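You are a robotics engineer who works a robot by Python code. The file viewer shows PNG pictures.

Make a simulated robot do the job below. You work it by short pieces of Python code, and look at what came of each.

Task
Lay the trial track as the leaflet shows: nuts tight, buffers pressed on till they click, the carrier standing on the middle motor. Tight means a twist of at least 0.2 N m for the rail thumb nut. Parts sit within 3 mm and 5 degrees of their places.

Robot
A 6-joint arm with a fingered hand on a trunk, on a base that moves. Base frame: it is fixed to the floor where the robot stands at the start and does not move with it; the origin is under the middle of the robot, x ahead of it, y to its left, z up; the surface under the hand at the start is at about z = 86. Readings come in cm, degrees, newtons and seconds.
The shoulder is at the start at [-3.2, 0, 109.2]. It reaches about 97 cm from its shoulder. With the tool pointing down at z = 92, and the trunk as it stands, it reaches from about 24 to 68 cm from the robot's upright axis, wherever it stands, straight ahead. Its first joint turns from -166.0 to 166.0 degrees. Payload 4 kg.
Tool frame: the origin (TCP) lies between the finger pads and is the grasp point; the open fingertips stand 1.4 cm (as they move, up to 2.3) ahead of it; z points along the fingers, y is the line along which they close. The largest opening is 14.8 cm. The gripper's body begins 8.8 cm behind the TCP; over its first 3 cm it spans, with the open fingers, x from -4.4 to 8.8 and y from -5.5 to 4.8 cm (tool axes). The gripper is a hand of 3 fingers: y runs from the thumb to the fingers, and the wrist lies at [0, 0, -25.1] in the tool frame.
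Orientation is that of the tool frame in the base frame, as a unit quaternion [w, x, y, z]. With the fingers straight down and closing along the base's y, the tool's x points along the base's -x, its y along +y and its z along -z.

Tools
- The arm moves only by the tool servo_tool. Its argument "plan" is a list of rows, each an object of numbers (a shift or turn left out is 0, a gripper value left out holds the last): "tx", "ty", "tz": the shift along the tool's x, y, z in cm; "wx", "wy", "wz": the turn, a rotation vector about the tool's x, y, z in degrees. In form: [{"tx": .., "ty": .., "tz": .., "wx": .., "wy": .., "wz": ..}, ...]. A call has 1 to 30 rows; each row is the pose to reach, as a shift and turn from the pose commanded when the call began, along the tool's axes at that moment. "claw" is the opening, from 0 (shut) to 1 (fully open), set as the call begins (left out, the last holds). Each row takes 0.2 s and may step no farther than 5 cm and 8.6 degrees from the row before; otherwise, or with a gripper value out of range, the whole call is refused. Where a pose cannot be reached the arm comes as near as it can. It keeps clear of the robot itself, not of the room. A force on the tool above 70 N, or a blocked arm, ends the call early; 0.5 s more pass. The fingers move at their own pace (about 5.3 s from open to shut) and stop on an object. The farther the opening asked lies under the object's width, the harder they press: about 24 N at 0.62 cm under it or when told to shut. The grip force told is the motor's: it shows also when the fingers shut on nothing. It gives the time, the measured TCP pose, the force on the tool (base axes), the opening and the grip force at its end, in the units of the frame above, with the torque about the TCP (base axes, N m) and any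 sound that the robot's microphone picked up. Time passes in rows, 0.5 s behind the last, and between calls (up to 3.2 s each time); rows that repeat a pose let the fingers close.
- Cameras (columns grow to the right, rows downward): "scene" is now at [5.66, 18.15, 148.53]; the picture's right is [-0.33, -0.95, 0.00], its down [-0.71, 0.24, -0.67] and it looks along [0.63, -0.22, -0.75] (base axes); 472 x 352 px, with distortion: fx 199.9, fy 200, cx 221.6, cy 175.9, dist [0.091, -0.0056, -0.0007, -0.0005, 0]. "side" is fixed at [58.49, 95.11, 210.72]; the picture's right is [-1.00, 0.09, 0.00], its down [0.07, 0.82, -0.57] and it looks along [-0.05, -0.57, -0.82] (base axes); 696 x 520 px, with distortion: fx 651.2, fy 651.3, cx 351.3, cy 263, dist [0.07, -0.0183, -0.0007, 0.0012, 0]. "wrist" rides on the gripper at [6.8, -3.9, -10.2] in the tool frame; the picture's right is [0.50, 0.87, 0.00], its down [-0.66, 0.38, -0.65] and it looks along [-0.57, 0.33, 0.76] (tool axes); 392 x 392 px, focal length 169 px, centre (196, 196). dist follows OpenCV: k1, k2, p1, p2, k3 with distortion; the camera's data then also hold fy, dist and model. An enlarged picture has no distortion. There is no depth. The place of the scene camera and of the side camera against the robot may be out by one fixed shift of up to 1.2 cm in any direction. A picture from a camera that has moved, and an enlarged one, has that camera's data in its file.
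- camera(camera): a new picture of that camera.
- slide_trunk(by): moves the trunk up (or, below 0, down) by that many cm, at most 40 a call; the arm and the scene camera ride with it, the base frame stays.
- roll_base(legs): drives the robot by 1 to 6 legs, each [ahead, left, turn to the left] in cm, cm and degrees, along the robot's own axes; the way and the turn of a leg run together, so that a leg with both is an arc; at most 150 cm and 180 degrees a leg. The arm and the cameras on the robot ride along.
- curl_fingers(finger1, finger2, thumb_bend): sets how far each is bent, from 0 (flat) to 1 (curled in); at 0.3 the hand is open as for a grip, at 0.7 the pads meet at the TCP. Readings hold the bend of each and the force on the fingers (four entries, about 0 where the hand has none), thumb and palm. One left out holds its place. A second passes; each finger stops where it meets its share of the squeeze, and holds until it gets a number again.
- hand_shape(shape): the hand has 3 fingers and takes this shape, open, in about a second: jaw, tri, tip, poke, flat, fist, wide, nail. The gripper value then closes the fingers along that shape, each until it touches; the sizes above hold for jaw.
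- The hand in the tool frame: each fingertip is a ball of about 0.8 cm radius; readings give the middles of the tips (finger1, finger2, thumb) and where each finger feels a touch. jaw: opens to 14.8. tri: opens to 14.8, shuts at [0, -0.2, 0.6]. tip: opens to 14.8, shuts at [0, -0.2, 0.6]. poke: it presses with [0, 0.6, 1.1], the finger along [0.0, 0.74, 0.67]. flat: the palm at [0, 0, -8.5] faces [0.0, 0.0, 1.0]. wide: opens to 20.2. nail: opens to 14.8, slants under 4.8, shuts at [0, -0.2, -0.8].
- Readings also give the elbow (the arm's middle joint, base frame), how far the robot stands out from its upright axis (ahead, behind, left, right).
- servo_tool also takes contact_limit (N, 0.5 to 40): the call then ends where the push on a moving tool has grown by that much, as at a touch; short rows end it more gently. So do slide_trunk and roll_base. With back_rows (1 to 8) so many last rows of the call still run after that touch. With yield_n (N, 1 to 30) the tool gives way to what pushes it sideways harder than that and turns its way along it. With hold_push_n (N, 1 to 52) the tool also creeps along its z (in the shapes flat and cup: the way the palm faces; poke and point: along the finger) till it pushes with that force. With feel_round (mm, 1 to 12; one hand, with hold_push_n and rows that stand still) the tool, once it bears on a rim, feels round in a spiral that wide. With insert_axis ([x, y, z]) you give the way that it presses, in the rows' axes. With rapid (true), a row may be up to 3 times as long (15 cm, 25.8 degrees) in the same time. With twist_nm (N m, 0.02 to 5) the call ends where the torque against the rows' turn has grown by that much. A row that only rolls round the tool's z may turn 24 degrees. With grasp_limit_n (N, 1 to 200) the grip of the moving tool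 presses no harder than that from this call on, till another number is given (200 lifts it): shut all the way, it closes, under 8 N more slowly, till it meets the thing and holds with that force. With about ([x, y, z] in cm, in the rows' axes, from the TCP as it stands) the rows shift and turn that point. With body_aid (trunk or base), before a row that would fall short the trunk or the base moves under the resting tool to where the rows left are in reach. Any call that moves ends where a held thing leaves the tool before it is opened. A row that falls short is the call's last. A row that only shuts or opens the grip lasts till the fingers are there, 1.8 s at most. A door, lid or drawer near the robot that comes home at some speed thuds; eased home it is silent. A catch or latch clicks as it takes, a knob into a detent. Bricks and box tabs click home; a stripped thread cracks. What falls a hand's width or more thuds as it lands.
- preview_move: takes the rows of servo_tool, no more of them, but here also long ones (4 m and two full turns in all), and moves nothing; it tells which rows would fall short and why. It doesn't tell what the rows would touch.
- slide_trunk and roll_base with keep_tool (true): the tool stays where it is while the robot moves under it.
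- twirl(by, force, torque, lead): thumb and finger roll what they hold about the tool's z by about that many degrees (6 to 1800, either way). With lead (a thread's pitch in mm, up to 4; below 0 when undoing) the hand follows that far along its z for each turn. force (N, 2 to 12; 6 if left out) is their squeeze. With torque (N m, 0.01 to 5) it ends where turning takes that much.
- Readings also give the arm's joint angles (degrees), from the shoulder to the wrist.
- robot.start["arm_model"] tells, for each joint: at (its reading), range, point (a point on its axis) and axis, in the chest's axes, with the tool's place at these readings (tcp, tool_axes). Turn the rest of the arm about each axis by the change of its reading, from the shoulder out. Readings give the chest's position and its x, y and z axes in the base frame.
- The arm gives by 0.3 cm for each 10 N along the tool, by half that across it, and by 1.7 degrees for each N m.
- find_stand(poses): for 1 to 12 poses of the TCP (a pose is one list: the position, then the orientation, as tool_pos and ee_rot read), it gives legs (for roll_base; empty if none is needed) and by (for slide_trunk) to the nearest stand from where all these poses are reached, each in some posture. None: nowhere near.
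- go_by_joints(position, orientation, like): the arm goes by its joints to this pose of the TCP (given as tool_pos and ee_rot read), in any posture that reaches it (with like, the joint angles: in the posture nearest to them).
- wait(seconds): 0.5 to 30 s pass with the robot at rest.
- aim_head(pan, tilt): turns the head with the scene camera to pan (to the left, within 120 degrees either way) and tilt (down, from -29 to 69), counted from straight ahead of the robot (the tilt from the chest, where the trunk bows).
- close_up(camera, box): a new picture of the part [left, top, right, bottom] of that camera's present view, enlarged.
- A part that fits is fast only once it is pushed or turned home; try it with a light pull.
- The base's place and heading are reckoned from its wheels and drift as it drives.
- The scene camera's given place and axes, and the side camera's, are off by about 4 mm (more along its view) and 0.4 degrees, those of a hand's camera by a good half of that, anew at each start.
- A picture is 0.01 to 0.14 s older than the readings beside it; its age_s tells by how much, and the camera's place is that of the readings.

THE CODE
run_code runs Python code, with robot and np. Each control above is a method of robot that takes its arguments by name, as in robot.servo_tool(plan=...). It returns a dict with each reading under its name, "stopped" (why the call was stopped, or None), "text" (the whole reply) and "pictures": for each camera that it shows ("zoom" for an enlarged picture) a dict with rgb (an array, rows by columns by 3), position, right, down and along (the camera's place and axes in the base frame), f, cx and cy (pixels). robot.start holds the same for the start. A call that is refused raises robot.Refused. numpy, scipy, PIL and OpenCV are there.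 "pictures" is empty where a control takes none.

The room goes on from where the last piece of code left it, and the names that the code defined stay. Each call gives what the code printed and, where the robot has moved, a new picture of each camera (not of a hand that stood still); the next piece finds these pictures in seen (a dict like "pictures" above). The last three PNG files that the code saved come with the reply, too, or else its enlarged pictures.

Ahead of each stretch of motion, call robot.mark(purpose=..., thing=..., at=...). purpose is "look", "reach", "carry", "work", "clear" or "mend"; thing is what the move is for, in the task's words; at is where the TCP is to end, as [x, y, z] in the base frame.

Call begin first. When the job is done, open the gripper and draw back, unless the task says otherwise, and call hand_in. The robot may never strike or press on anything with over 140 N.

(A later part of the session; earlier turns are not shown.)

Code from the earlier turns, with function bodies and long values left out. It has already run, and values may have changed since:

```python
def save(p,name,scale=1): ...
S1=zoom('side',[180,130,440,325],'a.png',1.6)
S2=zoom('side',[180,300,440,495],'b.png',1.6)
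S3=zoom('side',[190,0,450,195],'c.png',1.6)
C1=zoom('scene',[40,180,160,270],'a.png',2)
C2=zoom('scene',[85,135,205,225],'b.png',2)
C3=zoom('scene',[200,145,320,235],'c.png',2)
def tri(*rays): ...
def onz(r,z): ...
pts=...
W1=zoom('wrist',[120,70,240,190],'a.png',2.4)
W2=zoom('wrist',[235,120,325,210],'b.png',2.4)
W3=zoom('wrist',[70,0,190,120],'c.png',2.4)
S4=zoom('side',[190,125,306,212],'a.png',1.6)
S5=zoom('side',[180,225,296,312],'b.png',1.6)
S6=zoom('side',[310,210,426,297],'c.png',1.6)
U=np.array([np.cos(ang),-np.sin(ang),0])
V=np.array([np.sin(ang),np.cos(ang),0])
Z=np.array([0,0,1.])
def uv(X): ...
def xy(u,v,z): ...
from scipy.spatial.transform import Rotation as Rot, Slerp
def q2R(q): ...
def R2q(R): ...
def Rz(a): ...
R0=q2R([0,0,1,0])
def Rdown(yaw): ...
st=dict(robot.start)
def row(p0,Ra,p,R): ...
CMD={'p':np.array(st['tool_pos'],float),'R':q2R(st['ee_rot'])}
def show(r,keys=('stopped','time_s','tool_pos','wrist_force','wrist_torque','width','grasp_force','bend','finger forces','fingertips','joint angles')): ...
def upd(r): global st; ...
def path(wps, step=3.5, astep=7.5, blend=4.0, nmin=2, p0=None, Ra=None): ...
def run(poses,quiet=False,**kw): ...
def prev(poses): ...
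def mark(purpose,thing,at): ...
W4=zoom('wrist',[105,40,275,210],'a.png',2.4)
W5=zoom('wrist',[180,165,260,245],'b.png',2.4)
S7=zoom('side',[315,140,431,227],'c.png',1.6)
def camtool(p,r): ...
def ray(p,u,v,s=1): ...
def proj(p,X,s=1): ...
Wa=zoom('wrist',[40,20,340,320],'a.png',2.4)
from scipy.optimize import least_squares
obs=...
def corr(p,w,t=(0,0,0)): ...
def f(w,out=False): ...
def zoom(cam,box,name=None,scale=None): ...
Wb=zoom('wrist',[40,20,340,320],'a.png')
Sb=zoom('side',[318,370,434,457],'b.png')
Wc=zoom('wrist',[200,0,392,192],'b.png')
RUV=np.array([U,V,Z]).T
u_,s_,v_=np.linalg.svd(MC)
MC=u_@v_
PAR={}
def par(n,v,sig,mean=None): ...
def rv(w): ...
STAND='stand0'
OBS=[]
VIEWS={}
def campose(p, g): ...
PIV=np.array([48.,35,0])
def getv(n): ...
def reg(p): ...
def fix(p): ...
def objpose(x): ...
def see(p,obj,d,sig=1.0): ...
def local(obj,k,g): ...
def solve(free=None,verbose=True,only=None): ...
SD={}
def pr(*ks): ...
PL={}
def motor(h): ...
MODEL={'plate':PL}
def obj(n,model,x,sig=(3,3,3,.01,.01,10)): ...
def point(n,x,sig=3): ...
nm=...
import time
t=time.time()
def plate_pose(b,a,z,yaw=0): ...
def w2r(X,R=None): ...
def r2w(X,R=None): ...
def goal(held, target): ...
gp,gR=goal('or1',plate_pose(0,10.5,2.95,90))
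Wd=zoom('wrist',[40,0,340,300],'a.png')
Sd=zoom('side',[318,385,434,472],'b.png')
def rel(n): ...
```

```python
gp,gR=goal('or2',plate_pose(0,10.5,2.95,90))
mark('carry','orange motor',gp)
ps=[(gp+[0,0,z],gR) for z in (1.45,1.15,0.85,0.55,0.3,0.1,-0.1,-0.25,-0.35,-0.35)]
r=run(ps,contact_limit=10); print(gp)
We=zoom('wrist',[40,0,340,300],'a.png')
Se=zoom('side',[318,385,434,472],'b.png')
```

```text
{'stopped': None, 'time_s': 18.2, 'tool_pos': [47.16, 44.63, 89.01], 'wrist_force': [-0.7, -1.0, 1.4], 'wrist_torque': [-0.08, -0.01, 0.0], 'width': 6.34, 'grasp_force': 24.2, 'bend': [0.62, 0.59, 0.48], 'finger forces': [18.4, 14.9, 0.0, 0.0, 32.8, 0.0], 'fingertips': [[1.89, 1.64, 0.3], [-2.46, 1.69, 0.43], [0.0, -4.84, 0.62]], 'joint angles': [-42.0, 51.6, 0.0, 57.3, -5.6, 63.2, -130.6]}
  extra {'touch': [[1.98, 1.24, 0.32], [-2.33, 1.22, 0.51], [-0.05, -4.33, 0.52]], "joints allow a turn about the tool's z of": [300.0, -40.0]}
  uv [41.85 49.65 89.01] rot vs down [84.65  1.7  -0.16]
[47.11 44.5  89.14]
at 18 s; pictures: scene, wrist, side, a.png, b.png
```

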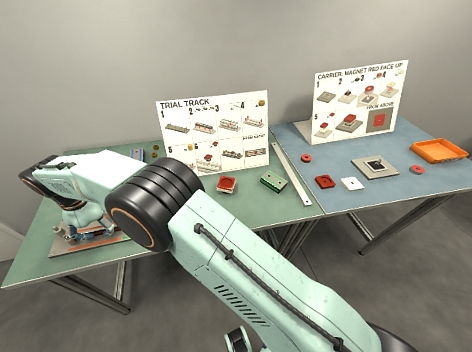

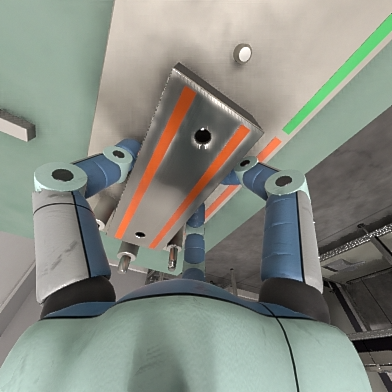

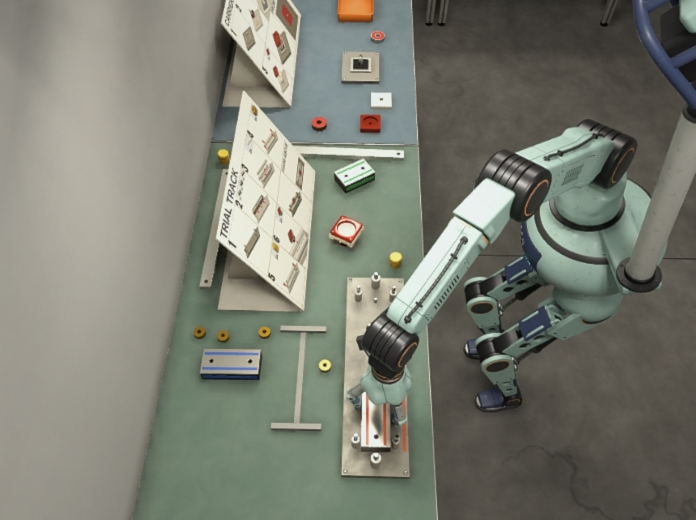

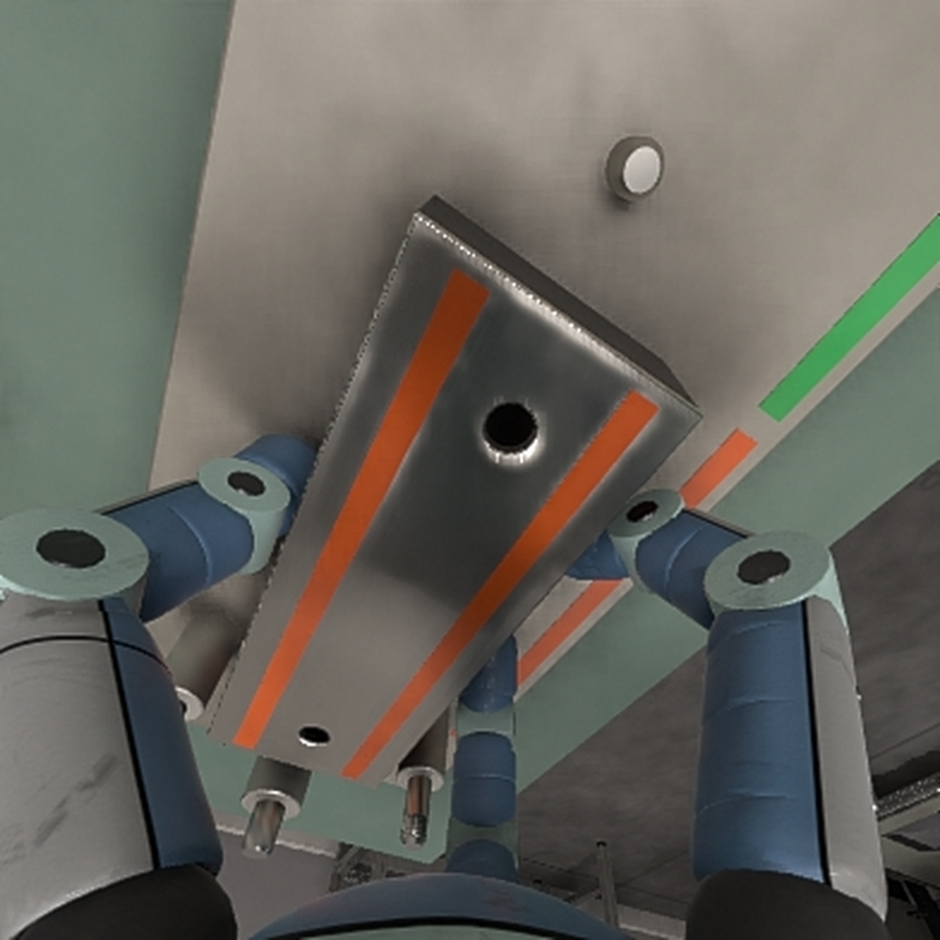

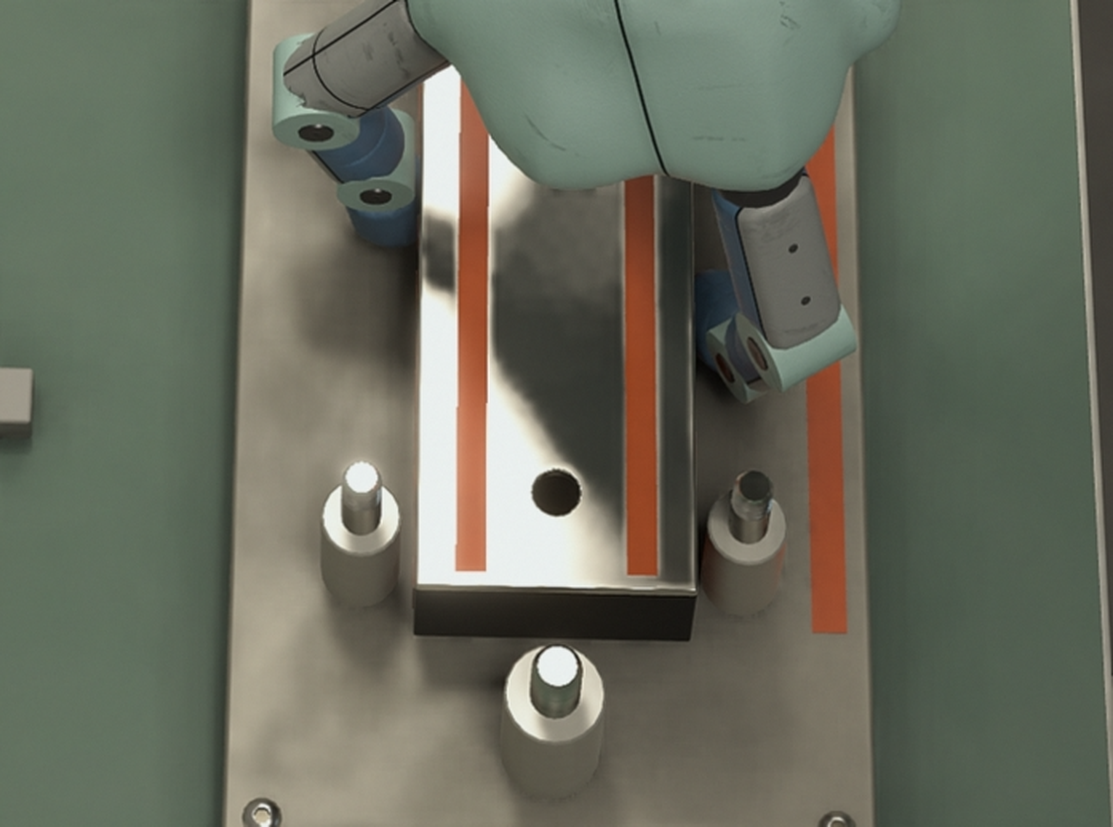

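```python
see(We,'plate',{'p4':(641,170),'gLi':(758,406),'gLo':(778,421),'oRi':(738,428),'oRo':(758,442),'snL':(411,840),'bL':(255,851)})
p1=CMD['p'].copy()
mark('clear','orange motor',p1+[0,0,8])
r=run([(p1+[0,0,0.15],gR)]*4,claw=0.66)
```

```text
{'stopped': None, 'time_s': 19.5, 'tool_pos': [47.08, 44.56, 88.78], 'wrist_force': [-0.2, 0.2, -0.4], 'wrist_torque': [-0.02, 0.02, -0.03], 'width': 9.95, 'grasp_force': 0.0, 'bend': [0.43, 0.43, 0.43], 'finger forces': [0.0, 0.0, 0.1, 0.0, 0.1, 0.0], 'fingertips': [[4.97, 3.09, 0.44], [-5.01, 3.0, 0.57], [-0.05, -5.88, 0.49]], 'joint angles': [-41.9, 51.5, 0.0, 57.7, -5.5, 62.8, -130.7]}
  extra {'mean force': [-0.48, 0.12, 0.46], "joints allow a turn about the tool's z of": [300.0, -40.0]}
  uv [41.78 49.57 88.78] rot vs down [84.73  1.77 -0.24]
at 19 s; pictures: scene, wrist, side
```

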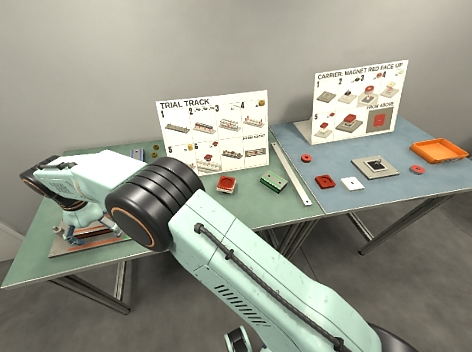

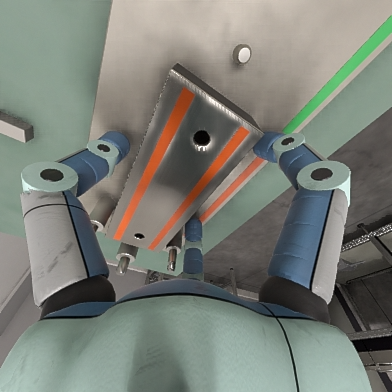

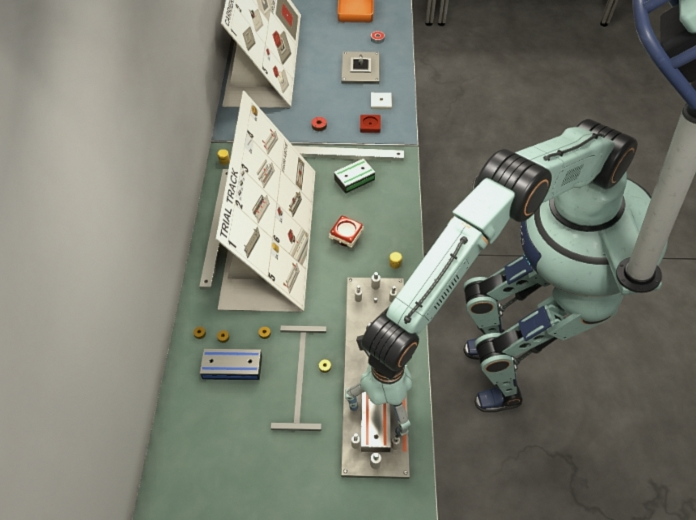

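```python
t,R=objpose(getv('gr0')); Rg=R@R0
pg=t+Rg[:,1]*1.7; pg[2]=87.9
mark('reach','green motor',pg)
p1=CMD['p'].copy()
ps=path([(p1+[0,0,9],CMD['R']),(pg+[0,0,11],Rg),(pg+[0,0,4],Rg)],step=4,blend=4)
print(len(ps),prev(ps))
r=run(ps,claw=0.73); print(CMD['p'])
Wf=zoom('wrist',[40,0,340,300],'a.png')
Sf=zoom('side',[318,375,434,462],'b.png')
```

```text
22 every row is in reach
{'stopped': None, 'time_s': 24.4, 'tool_pos': [46.58, -16.85, 91.74], 'wrist_force': [0.2, 0.4, 0.7], 'wrist_torque': [-0.01, 0.06, -0.01], 'width': 10.79, 'grasp_force': 0.1, 'bend': [0.41, 0.41, 0.41], 'finger forces': [0.1, 0.0, 0.2, 0.0, 0.0, 0.0], 'fingertips': [[5.44, 3.14, 0.61], [-5.32, 3.16, 0.57], [0.08, -6.16, 0.63]], 'joint angles': [19.4, 26.6, 0.0, 97.9, 4.0, 47.0, -139.0]}
  extra {"joints allow a turn about the tool's z of": [310.0, -30.0]}
  uv [ 48.18 -11.51  91.74] rot vs down [27.07 -0.08 -0.14]
[ 46.56 -16.8   91.9 ]
at 24 s; pictures: scene, wrist, side, a.png, b.png
```

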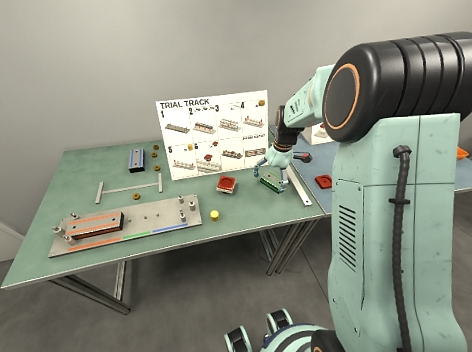

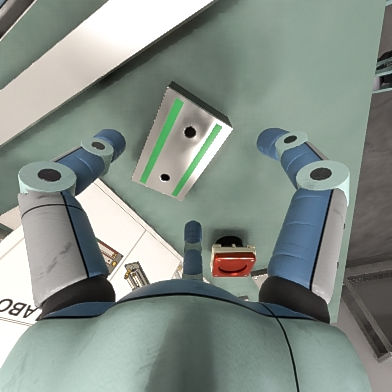

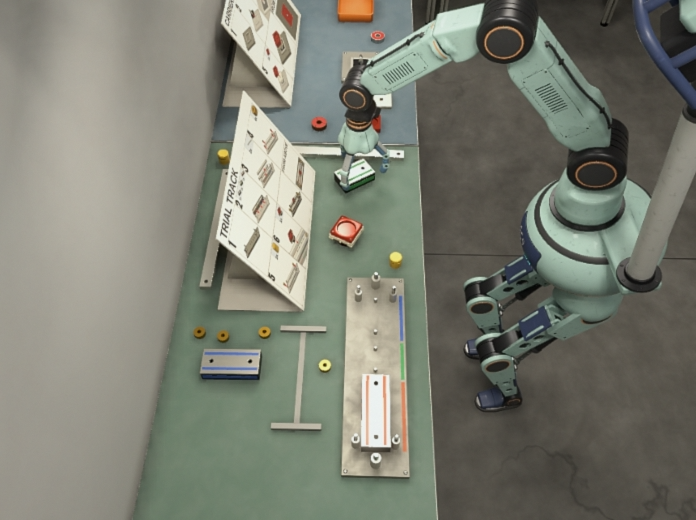

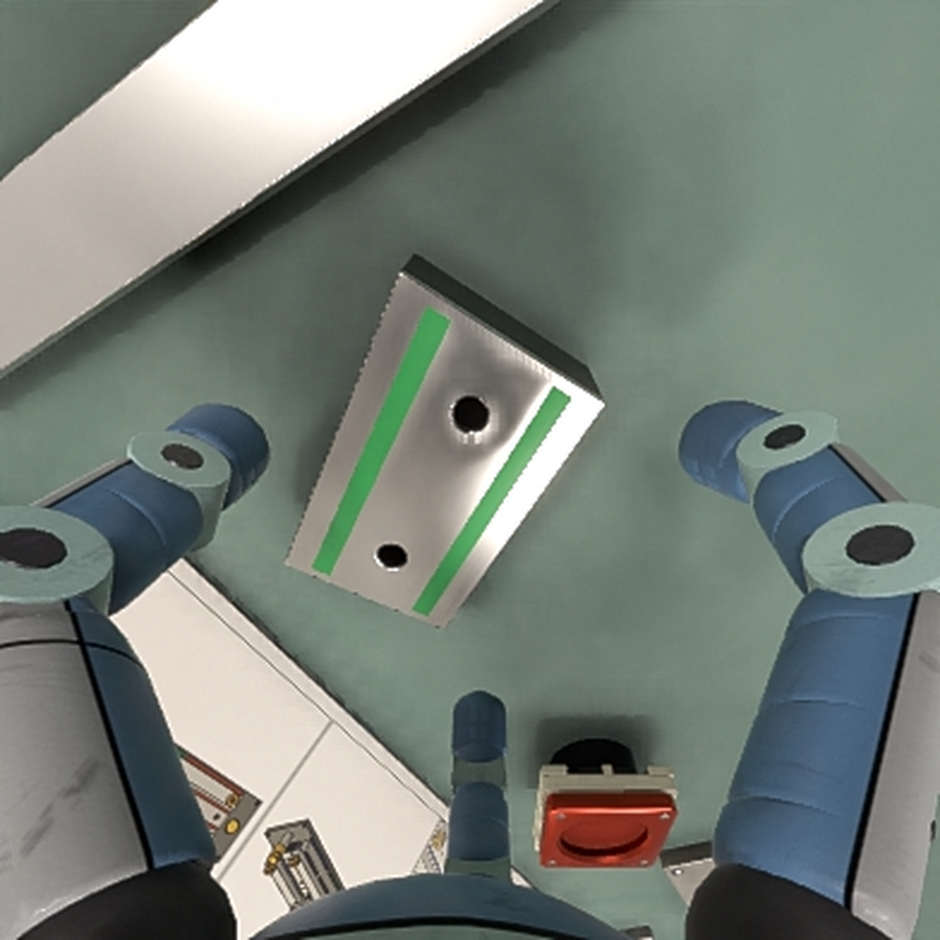

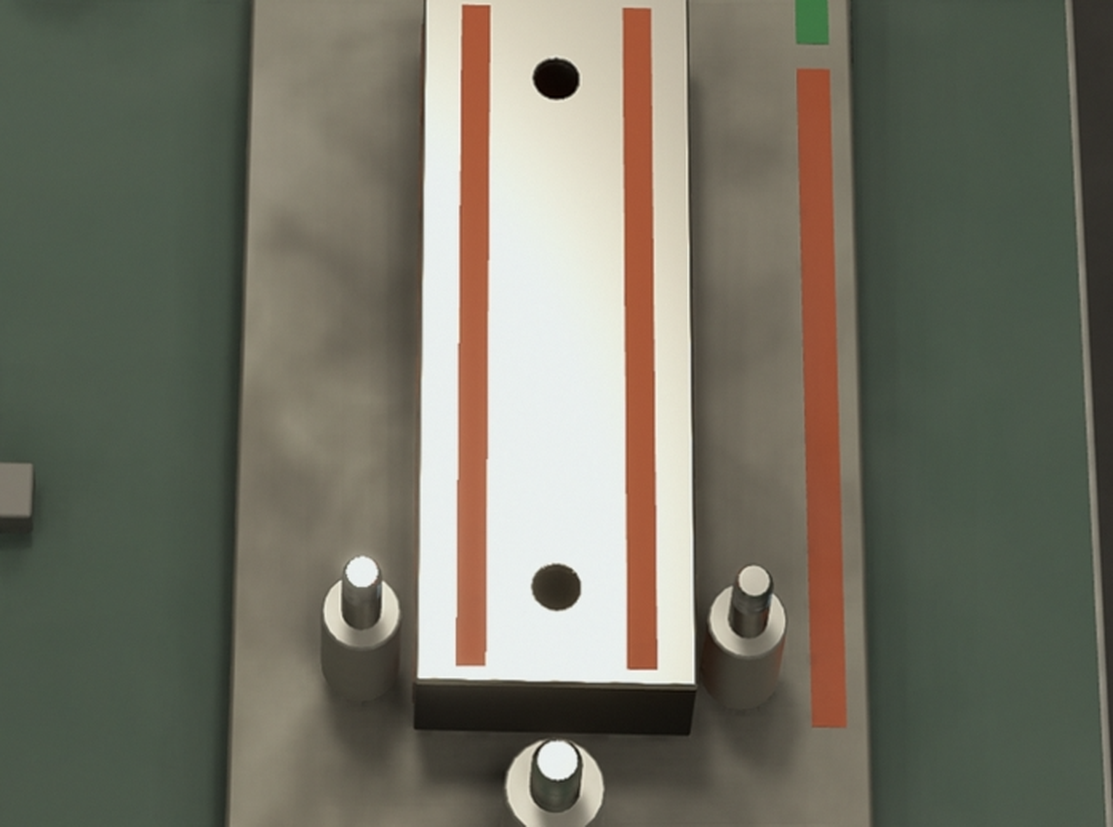

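```python
def sync():
    CMD['p']=np.array(st['tool_pos'],float)
    R=q2R(st['ee_rot']); w=Rot.from_matrix(CMD['R'].T@R).as_rotvec(degrees=True)
    CMD['R']=CMD['R']@rv(w*(1 if np.linalg.norm(w)>0.4 else 0.5))
sync()
see(Wf,'gr0',{'h1':(391,556),'h2':(471,413),'c1':(402,269),'c2':(605,405),'c3':(444,628),'c4':(285,563),'s1':(428,306),'s2':(450,321),'s3':(554,386),'s4':(571,398),'s5':(312,567),'s6':(329,575),'s7':(413,608),'s8':(428,615),'c1b':(415,253)})
obj('or3',motor(5.5),[43.4,51,89.6,0,0,90]); 
see(Sf,'or3',{'h1':(556,586),'h2':(556,78),'s1':(462,5),'s2':(490,5),'s3':(623,8),'s4':(651,8),'s5':(455,664),'s6':(485,665),'s7':(627,669),'s8':(658,669)},1.5)
solve(); pr('wrist','gr0','plate'); print(rel('or3'))
t,R=objpose(getv('gr0')); Rg=R@R0
pg2=t+Rg[:,1]*1.7; pg2[2]=87.9; print(pg2-pg)
assert np.linalg.norm(pg2-pg)<0.4
pg=pg2
mark('reach','green motor',pg)
r=run(path([(pg,Rg)],step=1.5),contact_limit=6)
if not r['stopped']:
    r=run([(pg,Rg)]*2,claw=0.0)
```

```text
rms 0.6797490674958162 n 252
  big scene None or0 c2 [ 3.06 -2.42]
wrist [  7.12  -3.68 -10.09  -0.1   -0.07   0.19] +- [0.06 0.05 0.26 0.08 0.09 0.08]
gr0 [ 49.01 -12.97  88.46  -0.     0.    33.24] +- [0.06 0.06 0.26 0.01 0.01 0.12]
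plate [43.46 40.49 86.65 -0.   -0.    0.11] +- [0.04 0.06 0.26 0.01 0.01 0.09]
[-0.05 10.43  2.79  0.    0.   90.04]
[-0.09 -0.07  0.  ]
{'stopped': None, 'time_s': 26.5, 'tool_pos': [46.37, -16.83, 88.0], 'wrist_force': [0.1, -0.5, 0.8], 'wrist_torque': [-0.01, -0.01, 0.03], 'width': 10.79, 'grasp_force': 0.0, 'bend': [0.41, 0.41, 0.41], 'finger forces': [0.0, 0.0, 0.1, 0.0, 0.0, 0.1], 'fingertips': [[5.44, 3.14, 0.61], [-5.32, 3.16, 0.57], [0.08, -6.16, 0.63]], 'joint angles': [19.1, 30.0, 0.0, 99.2, 4.3, 42.2, -139.2]}
  extra {"joints allow a turn about the tool's z of": [310.0, -30.0]}
  uv [ 47.97 -11.51  88.  ] rot vs down [27.07 -0.08 -0.14]
{'stopped': None, 'time_s': 30.2, 'tool_pos': [46.36, -16.78, 87.97], 'wrist_force': [-0.2, 0.4, 0.4], 'wrist_torque': [-0.02, -0.03, 0.0], 'width': 5.88, 'grasp_force': 24.3, 'bend': [0.7, 0.69, 0.46], 'finger forces': [16.1, 13.1, 0.0, 0.1, 28.0, 0.0], 'fingertips': [[0.55, 1.24, 0.05], [-1.05, 1.23, 0.13], [0.02, -5.28, 0.54]], 'joint angles': [19.0, 30.0, 0.0, 99.3, 4.3, 42.0, -139.1]}
  extra {'mean force': [-0.4, 0.1, -0.16], 'touch': [[0.51, 0.69, 0.19], [-0.9, 0.68, 0.12], [-0.03, -4.87, 0.62]], "joints allow a turn about the tool's z of": [310.0, -30.0]}
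  uv [ 47.95 -11.47  87.97] rot vs down [27.07 -0.06 -0.25]
at 30 s; pictures: scene, wrist, side
```

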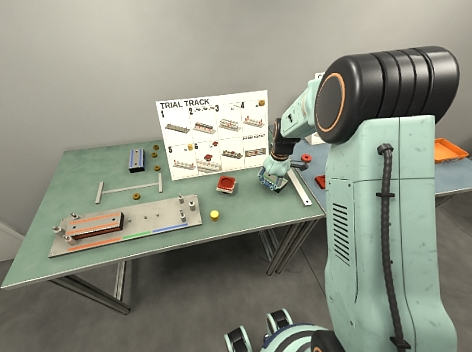

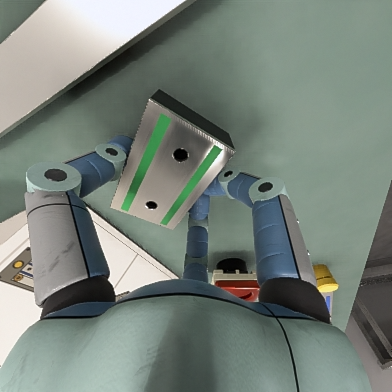

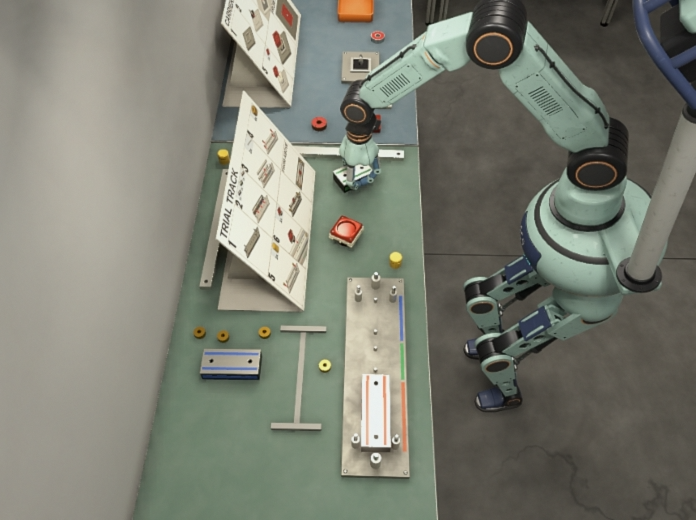

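```python
t,R=plate_pose(0,-1.9,2.8,90); Rp=R@R0
po=t+2.05*Rp[:,1]; po[2]=93.2
mark('carry','green motor',[po[0],po[1],88.9])
ps=path([(pg+[0,0,9.5],Rg),(po+[0,0,4],Rp),(po,Rp)],step=3.5,blend=3.5)
print(len(ps),prev(ps)); print(np.array([uv(p) for p,_ in ps])[-9:])
r=run(ps)
Wg=zoom('wrist',[40,0,340,300],'a.png')
Sg=zoom('side',[318,325,434,412],'b.png')
Cg=zoom('scene',[100,185,180,245],'c.png')
```

```text
21 every row is in reach
[[43.92 19.7  97.28]
 [43.48 23.04 97.26]
 [43.04 26.38 97.25]
 [42.59 29.71 97.24]
 [42.15 33.05 97.22]
 [41.71 36.39 97.21]
 [41.43 38.5  95.96]
 [41.42 38.59 93.98]
 [41.42 38.59 93.2 ]]
{'stopped': None, 'time_s': 34.9, 'tool_pos': [45.5, 33.66, 93.25], 'wrist_force': [0.7, -0.2, -4.2], 'wrist_torque': [0.0, 0.1, 0.03], 'width': 5.87, 'grasp_force': 24.1, 'bend': [0.71, 0.69, 0.45], 'finger forces': [16.3, 13.9, 0.0, 0.0, 30.2, 0.0], 'fingertips': [[0.66, 0.85, 0.1], [-1.13, 0.85, 0.19], [-0.02, -5.6, 0.44]], 'joint angles': [-35.8, 35.7, 0.0, 79.9, -6.1, 57.5, -134.8]}
  extra {'touch': [[0.61, 0.39, 0.32], [-1.03, 0.39, 0.44], [-0.01, -5.19, 0.5]], "joints allow a turn about the tool's z of": [300.0, -30.0]}
  uv [41.43 38.56 93.25] rot vs down [83.68 -0.07  0.25]
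at 35 s; pictures: scene, wrist, side, a.png, b.png, c.png
```

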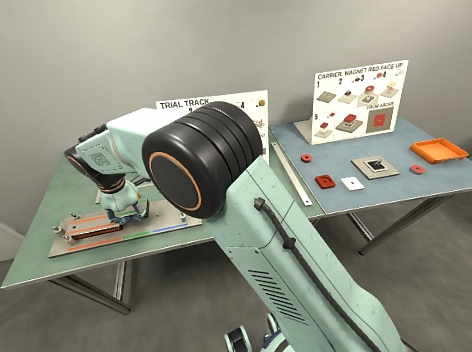

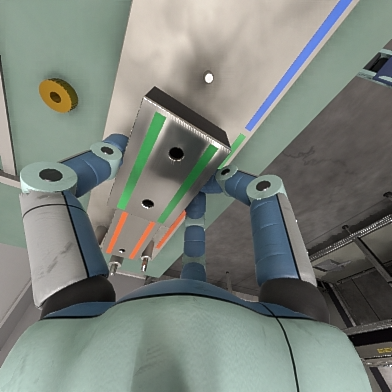

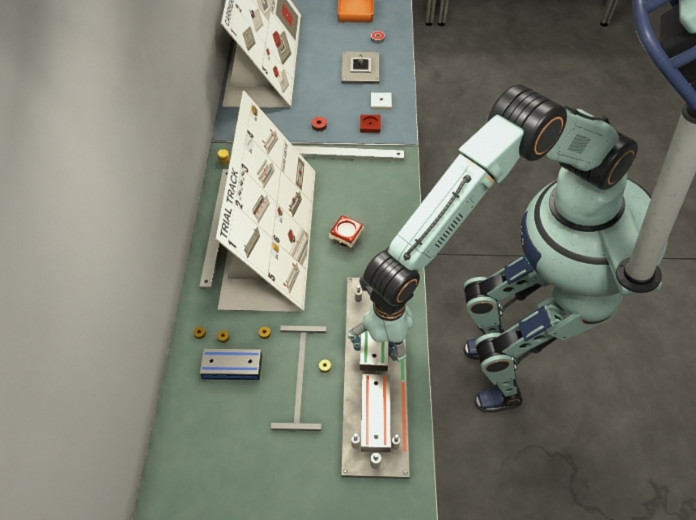

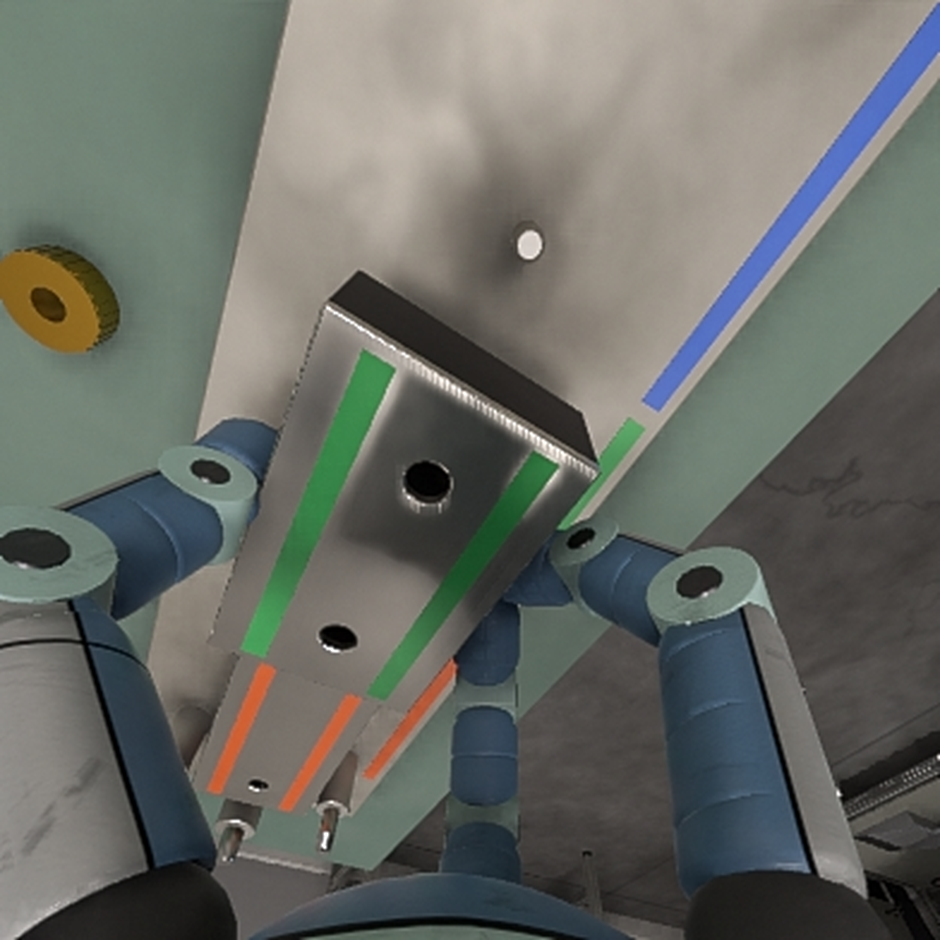

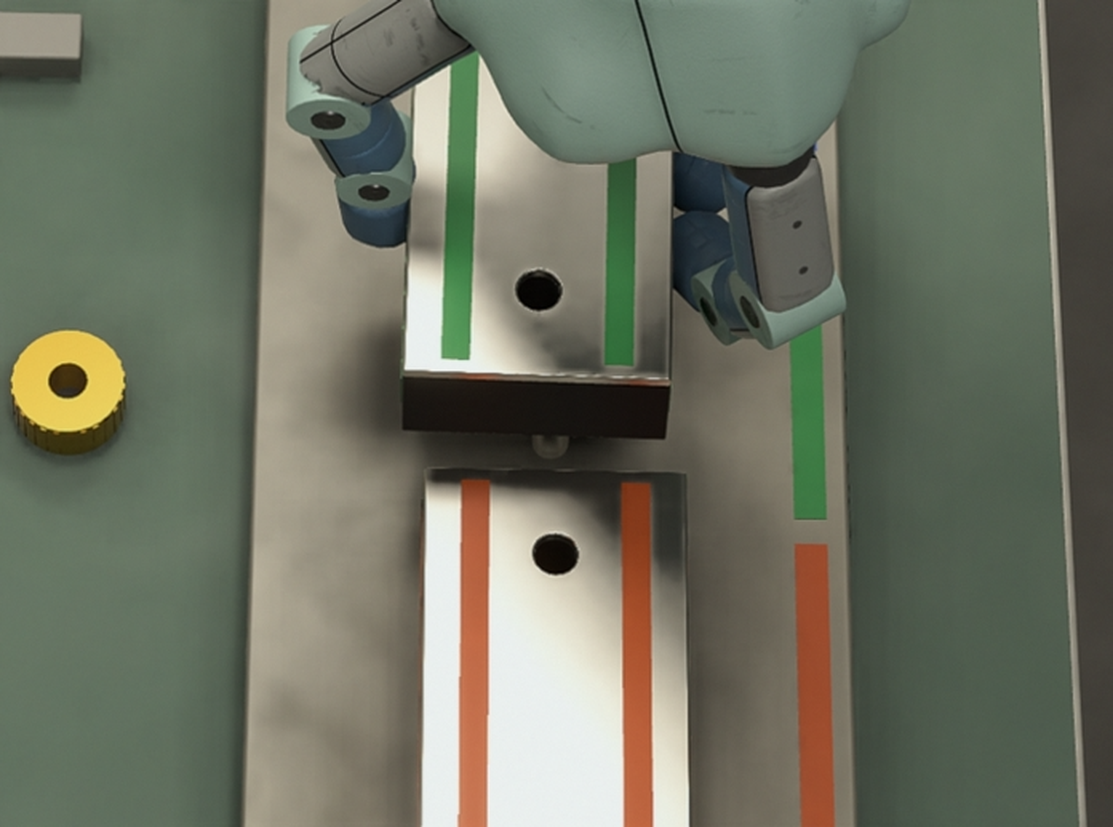

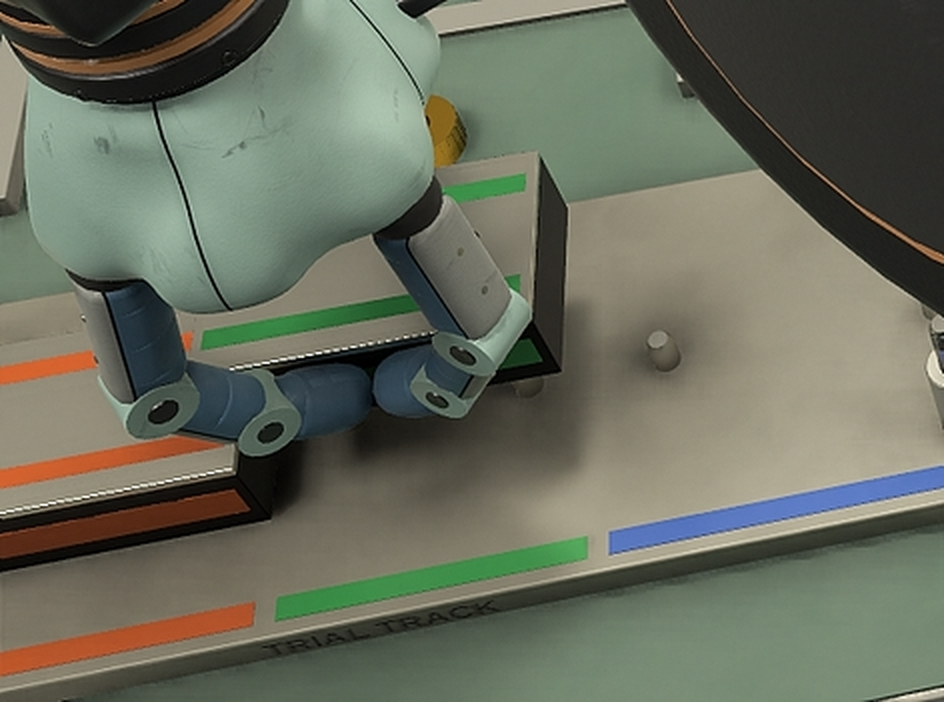

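```python
obj('gr1',motor(2.5),[43.8,38.6,94,0,0,90],[3,3,3,10,10,10])
see(Wg,'gr1',{'h1':(338,638),'h2':(428,482),'c1':(328,303),'c2':(598,474),'s1':(363,350),'s2':(396,369),'s3':(533,450),'s4':(559,466),'s5':(240,649),'s6':(263,658),'s7':(367,694),'s8':(385,701),'c1b':(360,270),'c2b':(583,415)})
see(Wg,'plate',{'p2':(529,245),'gRi':(630,417),'gRo':(646,430),'blLi':(641,401),'blLo':(658,413),'snL':(324,847),'bL':(227,857),'oLi':(362,776),'oLo':(374,780)})
see(Wg,'or3',{'h1':(258,786),'s5':(207,791),'s6':(220,795),'s7':(279,808),'s8':(291,811)})
see(Sg,'gr1',{'h1':(539,289),'s5':(440,358),'s6':(470,359),'s7':(604,364),'s8':(633,365),'c4b':(403,429),'c3b':(665,439)},1.5)
see(Sg,'plate',{'gLi':(794,519),'gLo':(826,519),'oRi':(795,544),'oRo':(828,545)},1.5)
see(Cg,'gr1',{'s1':(526,173),'s2':(526,190),'s3':(521,274),'s7':(203,330),'s8':(201,348),'c1':(540,151),'c1b':(569,203),'c2b':(562,372)})
see(Cg,'plate',{'p2':(657,340),'oRi':(255,601),'oRo':(254,625),'gLi':(277,597),'gLo':(275,621),'gRi':(587,536),'gRo':(587,559),'blLi':(609,532),'blLo':(609,554)})
solve(); pr('wrist','plate'); print(rel('gr1'),rel('or3'))
```

```text
rms 0.7768897559308033 n 308
  big scene None or0 c2 [ 3.11 -2.6 ]
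  big wrist view7 plate snL [-0.87  3.79]
  big scene None gr1 c1b [-0.88  5.28]
wrist [  7.13  -3.73 -10.12  -0.17  -0.09   0.21] +- [0.06 0.05 0.26 0.07 0.09 0.08]
plate [43.48 40.47 86.67 -0.   -0.    0.11] +- [0.04 0.05 0.26 0.01 0.01 0.09]
[ 0.4  -1.62  7.12 -1.14  0.38 88.73] [-0.04 10.54  3.09  0.   -0.   90.02]
at 35 s; pictures: none, as the robot has not moved
```

```python
OBS[:]=[o for o in OBS if not (o[0] is Cg and o[2]=='c1b') and not (o[0] is Wg and o[2]=='snL') and not (o[0] is C3 and o[2]=='c2')]
gp,gR=goal('gr1',plate_pose(0,-1.54,3.0,90))
mark('carry','green motor',gp)
ps=[(gp+[0,0,z]-V*d,gR) for z,d in ((3.7,.2),(3.1,.2),(2.4,.17),(1.8,.05),(1.45,0),(1.15,0),(0.85,0),(0.55,0),(0.3,0),(0.1,0),(-0.1,0),(-0.25,0),(-0.25,0))]
r=run(ps,contact_limit=7); print(gp)
Wh=zoom('wrist',[40,0,340,300],'a.png')
Sh=zoom('side',[318,325,434,412],'b.png')
Ch=zoom('scene',[100,185,180,245],'c.png')
```

```text
{'stopped': None, 'time_s': 37.9, 'tool_pos': [45.21, 33.89, 89.23], 'wrist_force': [0.0, 0.6, 2.1], 'wrist_torque': [0.0, 0.12, -0.02], 'width': 5.88, 'grasp_force': 23.7, 'bend': [0.71, 0.69, 0.45], 'finger forces': [16.7, 14.4, 0.0, 0.1, 30.8, 0.1], 'fingertips': [[0.66, 0.85, 0.1], [-1.13, 0.85, 0.19], [-0.02, -5.6, 0.44]], 'joint angles': [-35.5, 37.7, 0.0, 83.8, -5.9, 50.0, -136.0]}
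  extra {'touch': [[0.64, 0.44, 0.34], [-1.12, 0.41, 0.4], [-0.05, -5.18, 0.49]], "joints allow a turn about the tool's z of": [300.0, -30.0]}
  uv [41.12 38.75 89.23] rot vs down [84.89  1.27 -0.54]
[45.1  33.77 89.06]
at 38 s; pictures: scene, wrist, side, a.png, b.png, c.png
```

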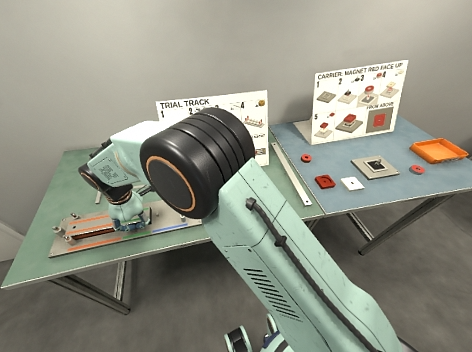

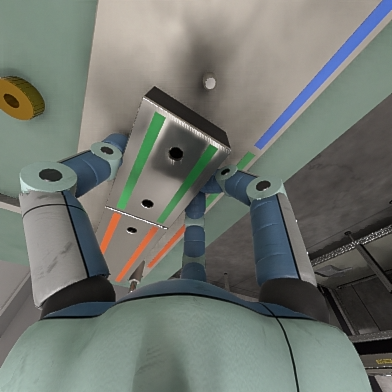

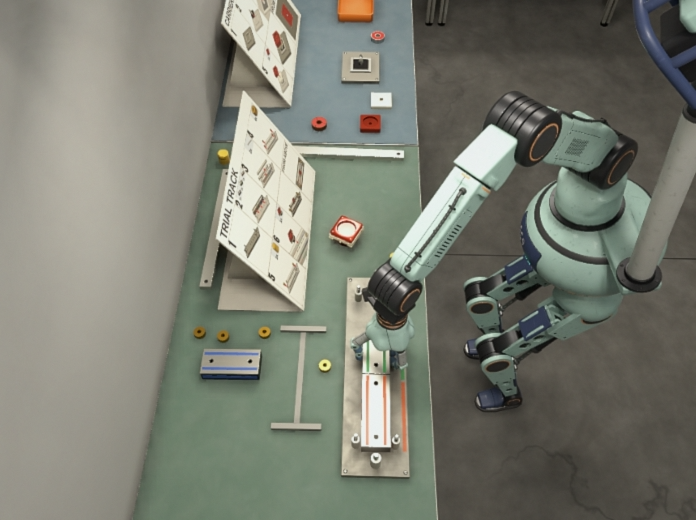

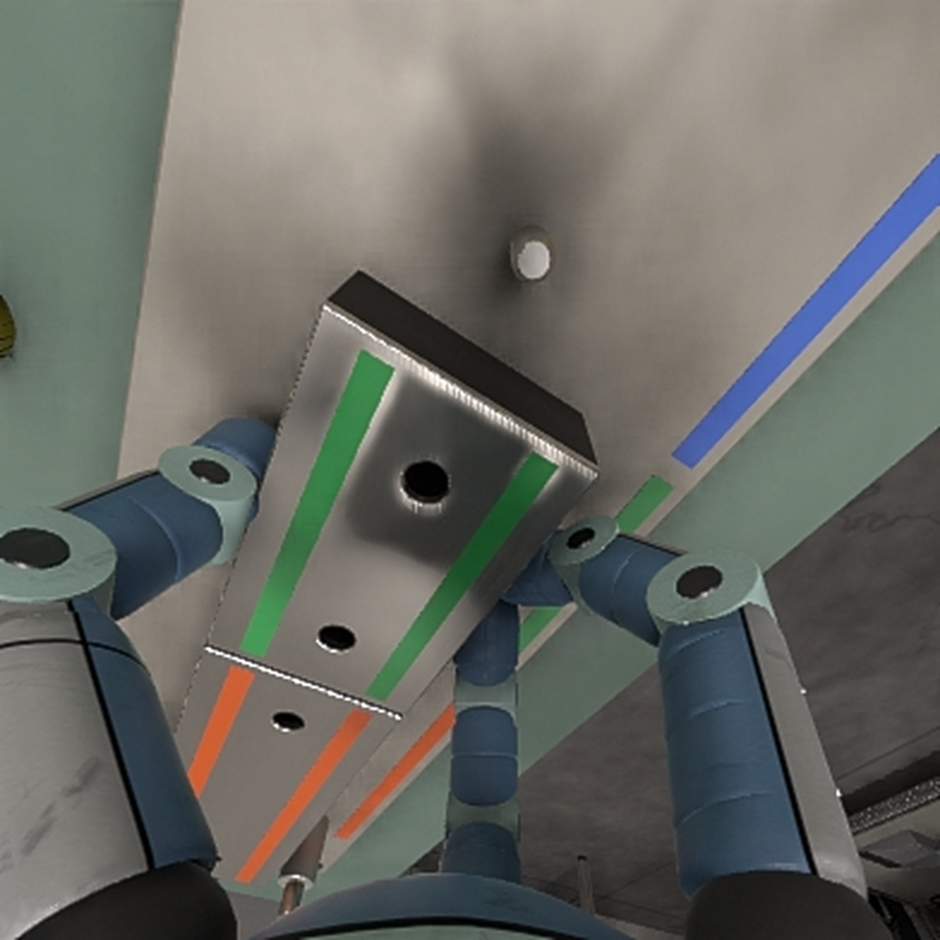

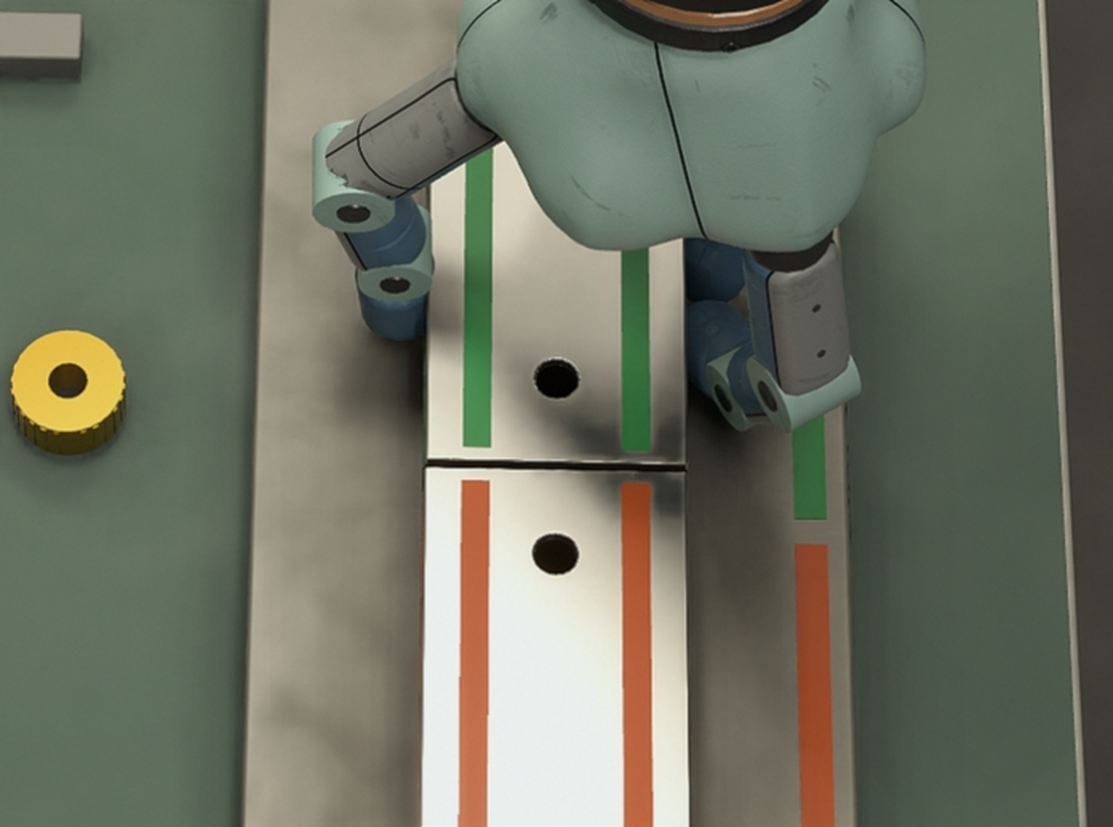

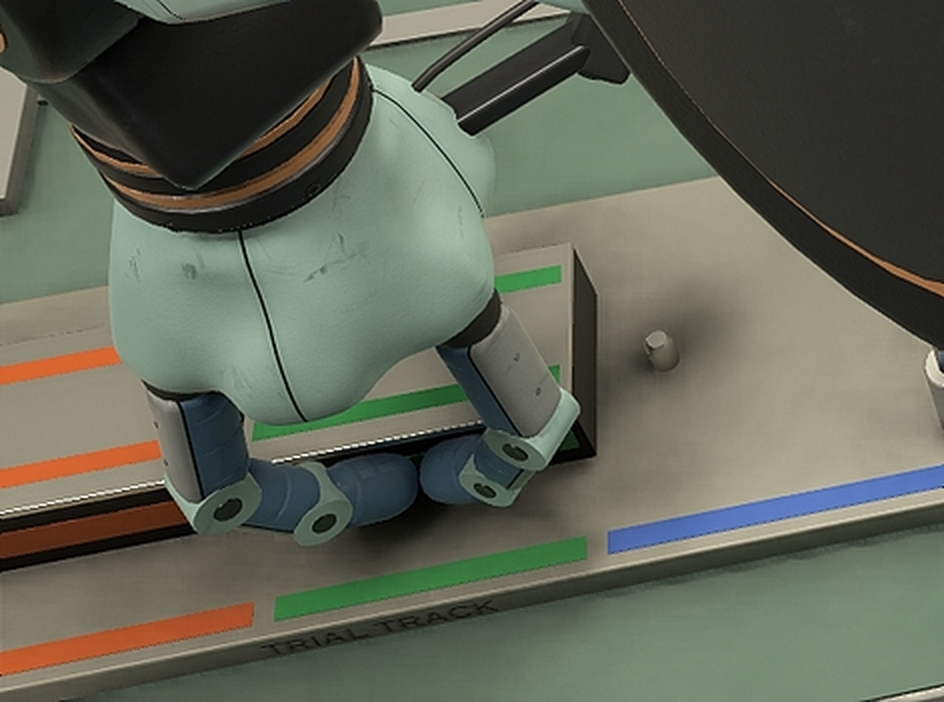

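```python
def tray(p,a,b):
    c=getv('wrist'); M=MC@rv(c[3:]); u=(a+.5)/p['s'];v=(b+.5)/p['s']
    d=M@np.array([(u-p['cx'])/p['f'],(v-p['cy'])/p['f'],1]); return c[:3],d/np.linalg.norm(d)
def onplane(r,n,k): o,d=r; n=np.array(n,float); return o+d*(k-n@o)/(n@d)
for nm_,p,pp in [('r6.2',Wf,[(32,548),(182,456)]),('r4.84',We,[(71,548),(245,484)])]:
    print(nm_,[onplane(tray(p,*q),[1,0,0],k) for q,k in zip(pp,(1.05,.9))])
for nm_,p,pp in [('f1 or',We,[(764,567),(642,511)]),('f1 gr',Wh,[(699,581),(581,538)])]:
    print(nm_,[onplane(tray(p,*q),[.5,-.866,0],k) for q,k in zip(pp,(0.8,.5))])
p1=CMD['p'].copy()
mark('clear','green motor',p1+[0,0,10])
r=run([(p1+[0,0,0.3],gR)]*5,claw=0.745)
sync()
if max(r['finger forces'])<1:
    r=run(path([(CMD['p']+[0,0,4],gR),(CMD['p']+[0,0,10],Rdown(60))],step=3))
print(getv('bl0'))
```

```text
r6.2 [array([ 1.05, -6.86, -4.54]), array([ 0.9 , -6.46, -1.12])]
r4.84 [array([ 1.05, -6.54, -4.31]), array([ 0.9 , -5.36, -1.12])]
f1 or [array([ 5.18,  2.07, -3.79]), array([ 3.95,  1.7 , -0.62])]
f1 gr [array([ 4.41,  1.62, -3.54]), array([ 2.79,  1.03, -0.58])]
{'stopped': None, 'time_s': 39.3, 'tool_pos': [45.04, 33.84, 89.27], 'wrist_force': [-1.3, -0.7, 0.0], 'wrist_torque': [0.0, 0.01, 0.01], 'width': 11.21, 'grasp_force': 0.1, 'bend': [0.4, 0.4, 0.39], 'finger forces': [0.1, 0.0, 0.0, 0.0, 0.0, 0.1], 'fingertips': [[5.42, 3.15, 0.53], [-5.42, 3.18, 0.61], [0.06, -6.58, 0.52]], 'joint angles': [-35.5, 37.6, 0.0, 83.8, -5.9, 50.1, -136.1]}
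  extra {'mean force': [-0.36, 0.04, -0.33], "joints allow a turn about the tool's z of": [300.0, -30.0]}
  uv [40.95 38.69 89.27] rot vs down [84.89  1.27 -0.54]
{'stopped': None, 'time_s': 41.2, 'tool_pos': [45.15, 33.91, 99.22], 'wrist_force': [0.2, -0.3, 0.0], 'wrist_torque': [-0.01, -0.01, 0.0], 'width': 11.09, 'grasp_force': 0.1, 'bend': [0.4, 0.4, 0.39], 'finger forces': [0.0, 0.1, 0.1, 0.0, 0.0, 0.1], 'fingertips': [[5.42, 3.15, 0.53], [-5.42, 3.18, 0.61], [-0.05, -6.34, 0.53]], 'joint angles': [-36.8, 31.2, 0.0, 77.5, -6.1, 64.2, -110.6]}
  extra {"joints allow a turn about the tool's z of": [280.0, -60.0]}
  uv [41.05 38.77 99.22] rot vs down [59.59 -0.11  0.2 ]
[73.54 40.75 88.55 -0.    0.    0.7 ]
at 41 s; pictures: scene, wrist, side
```

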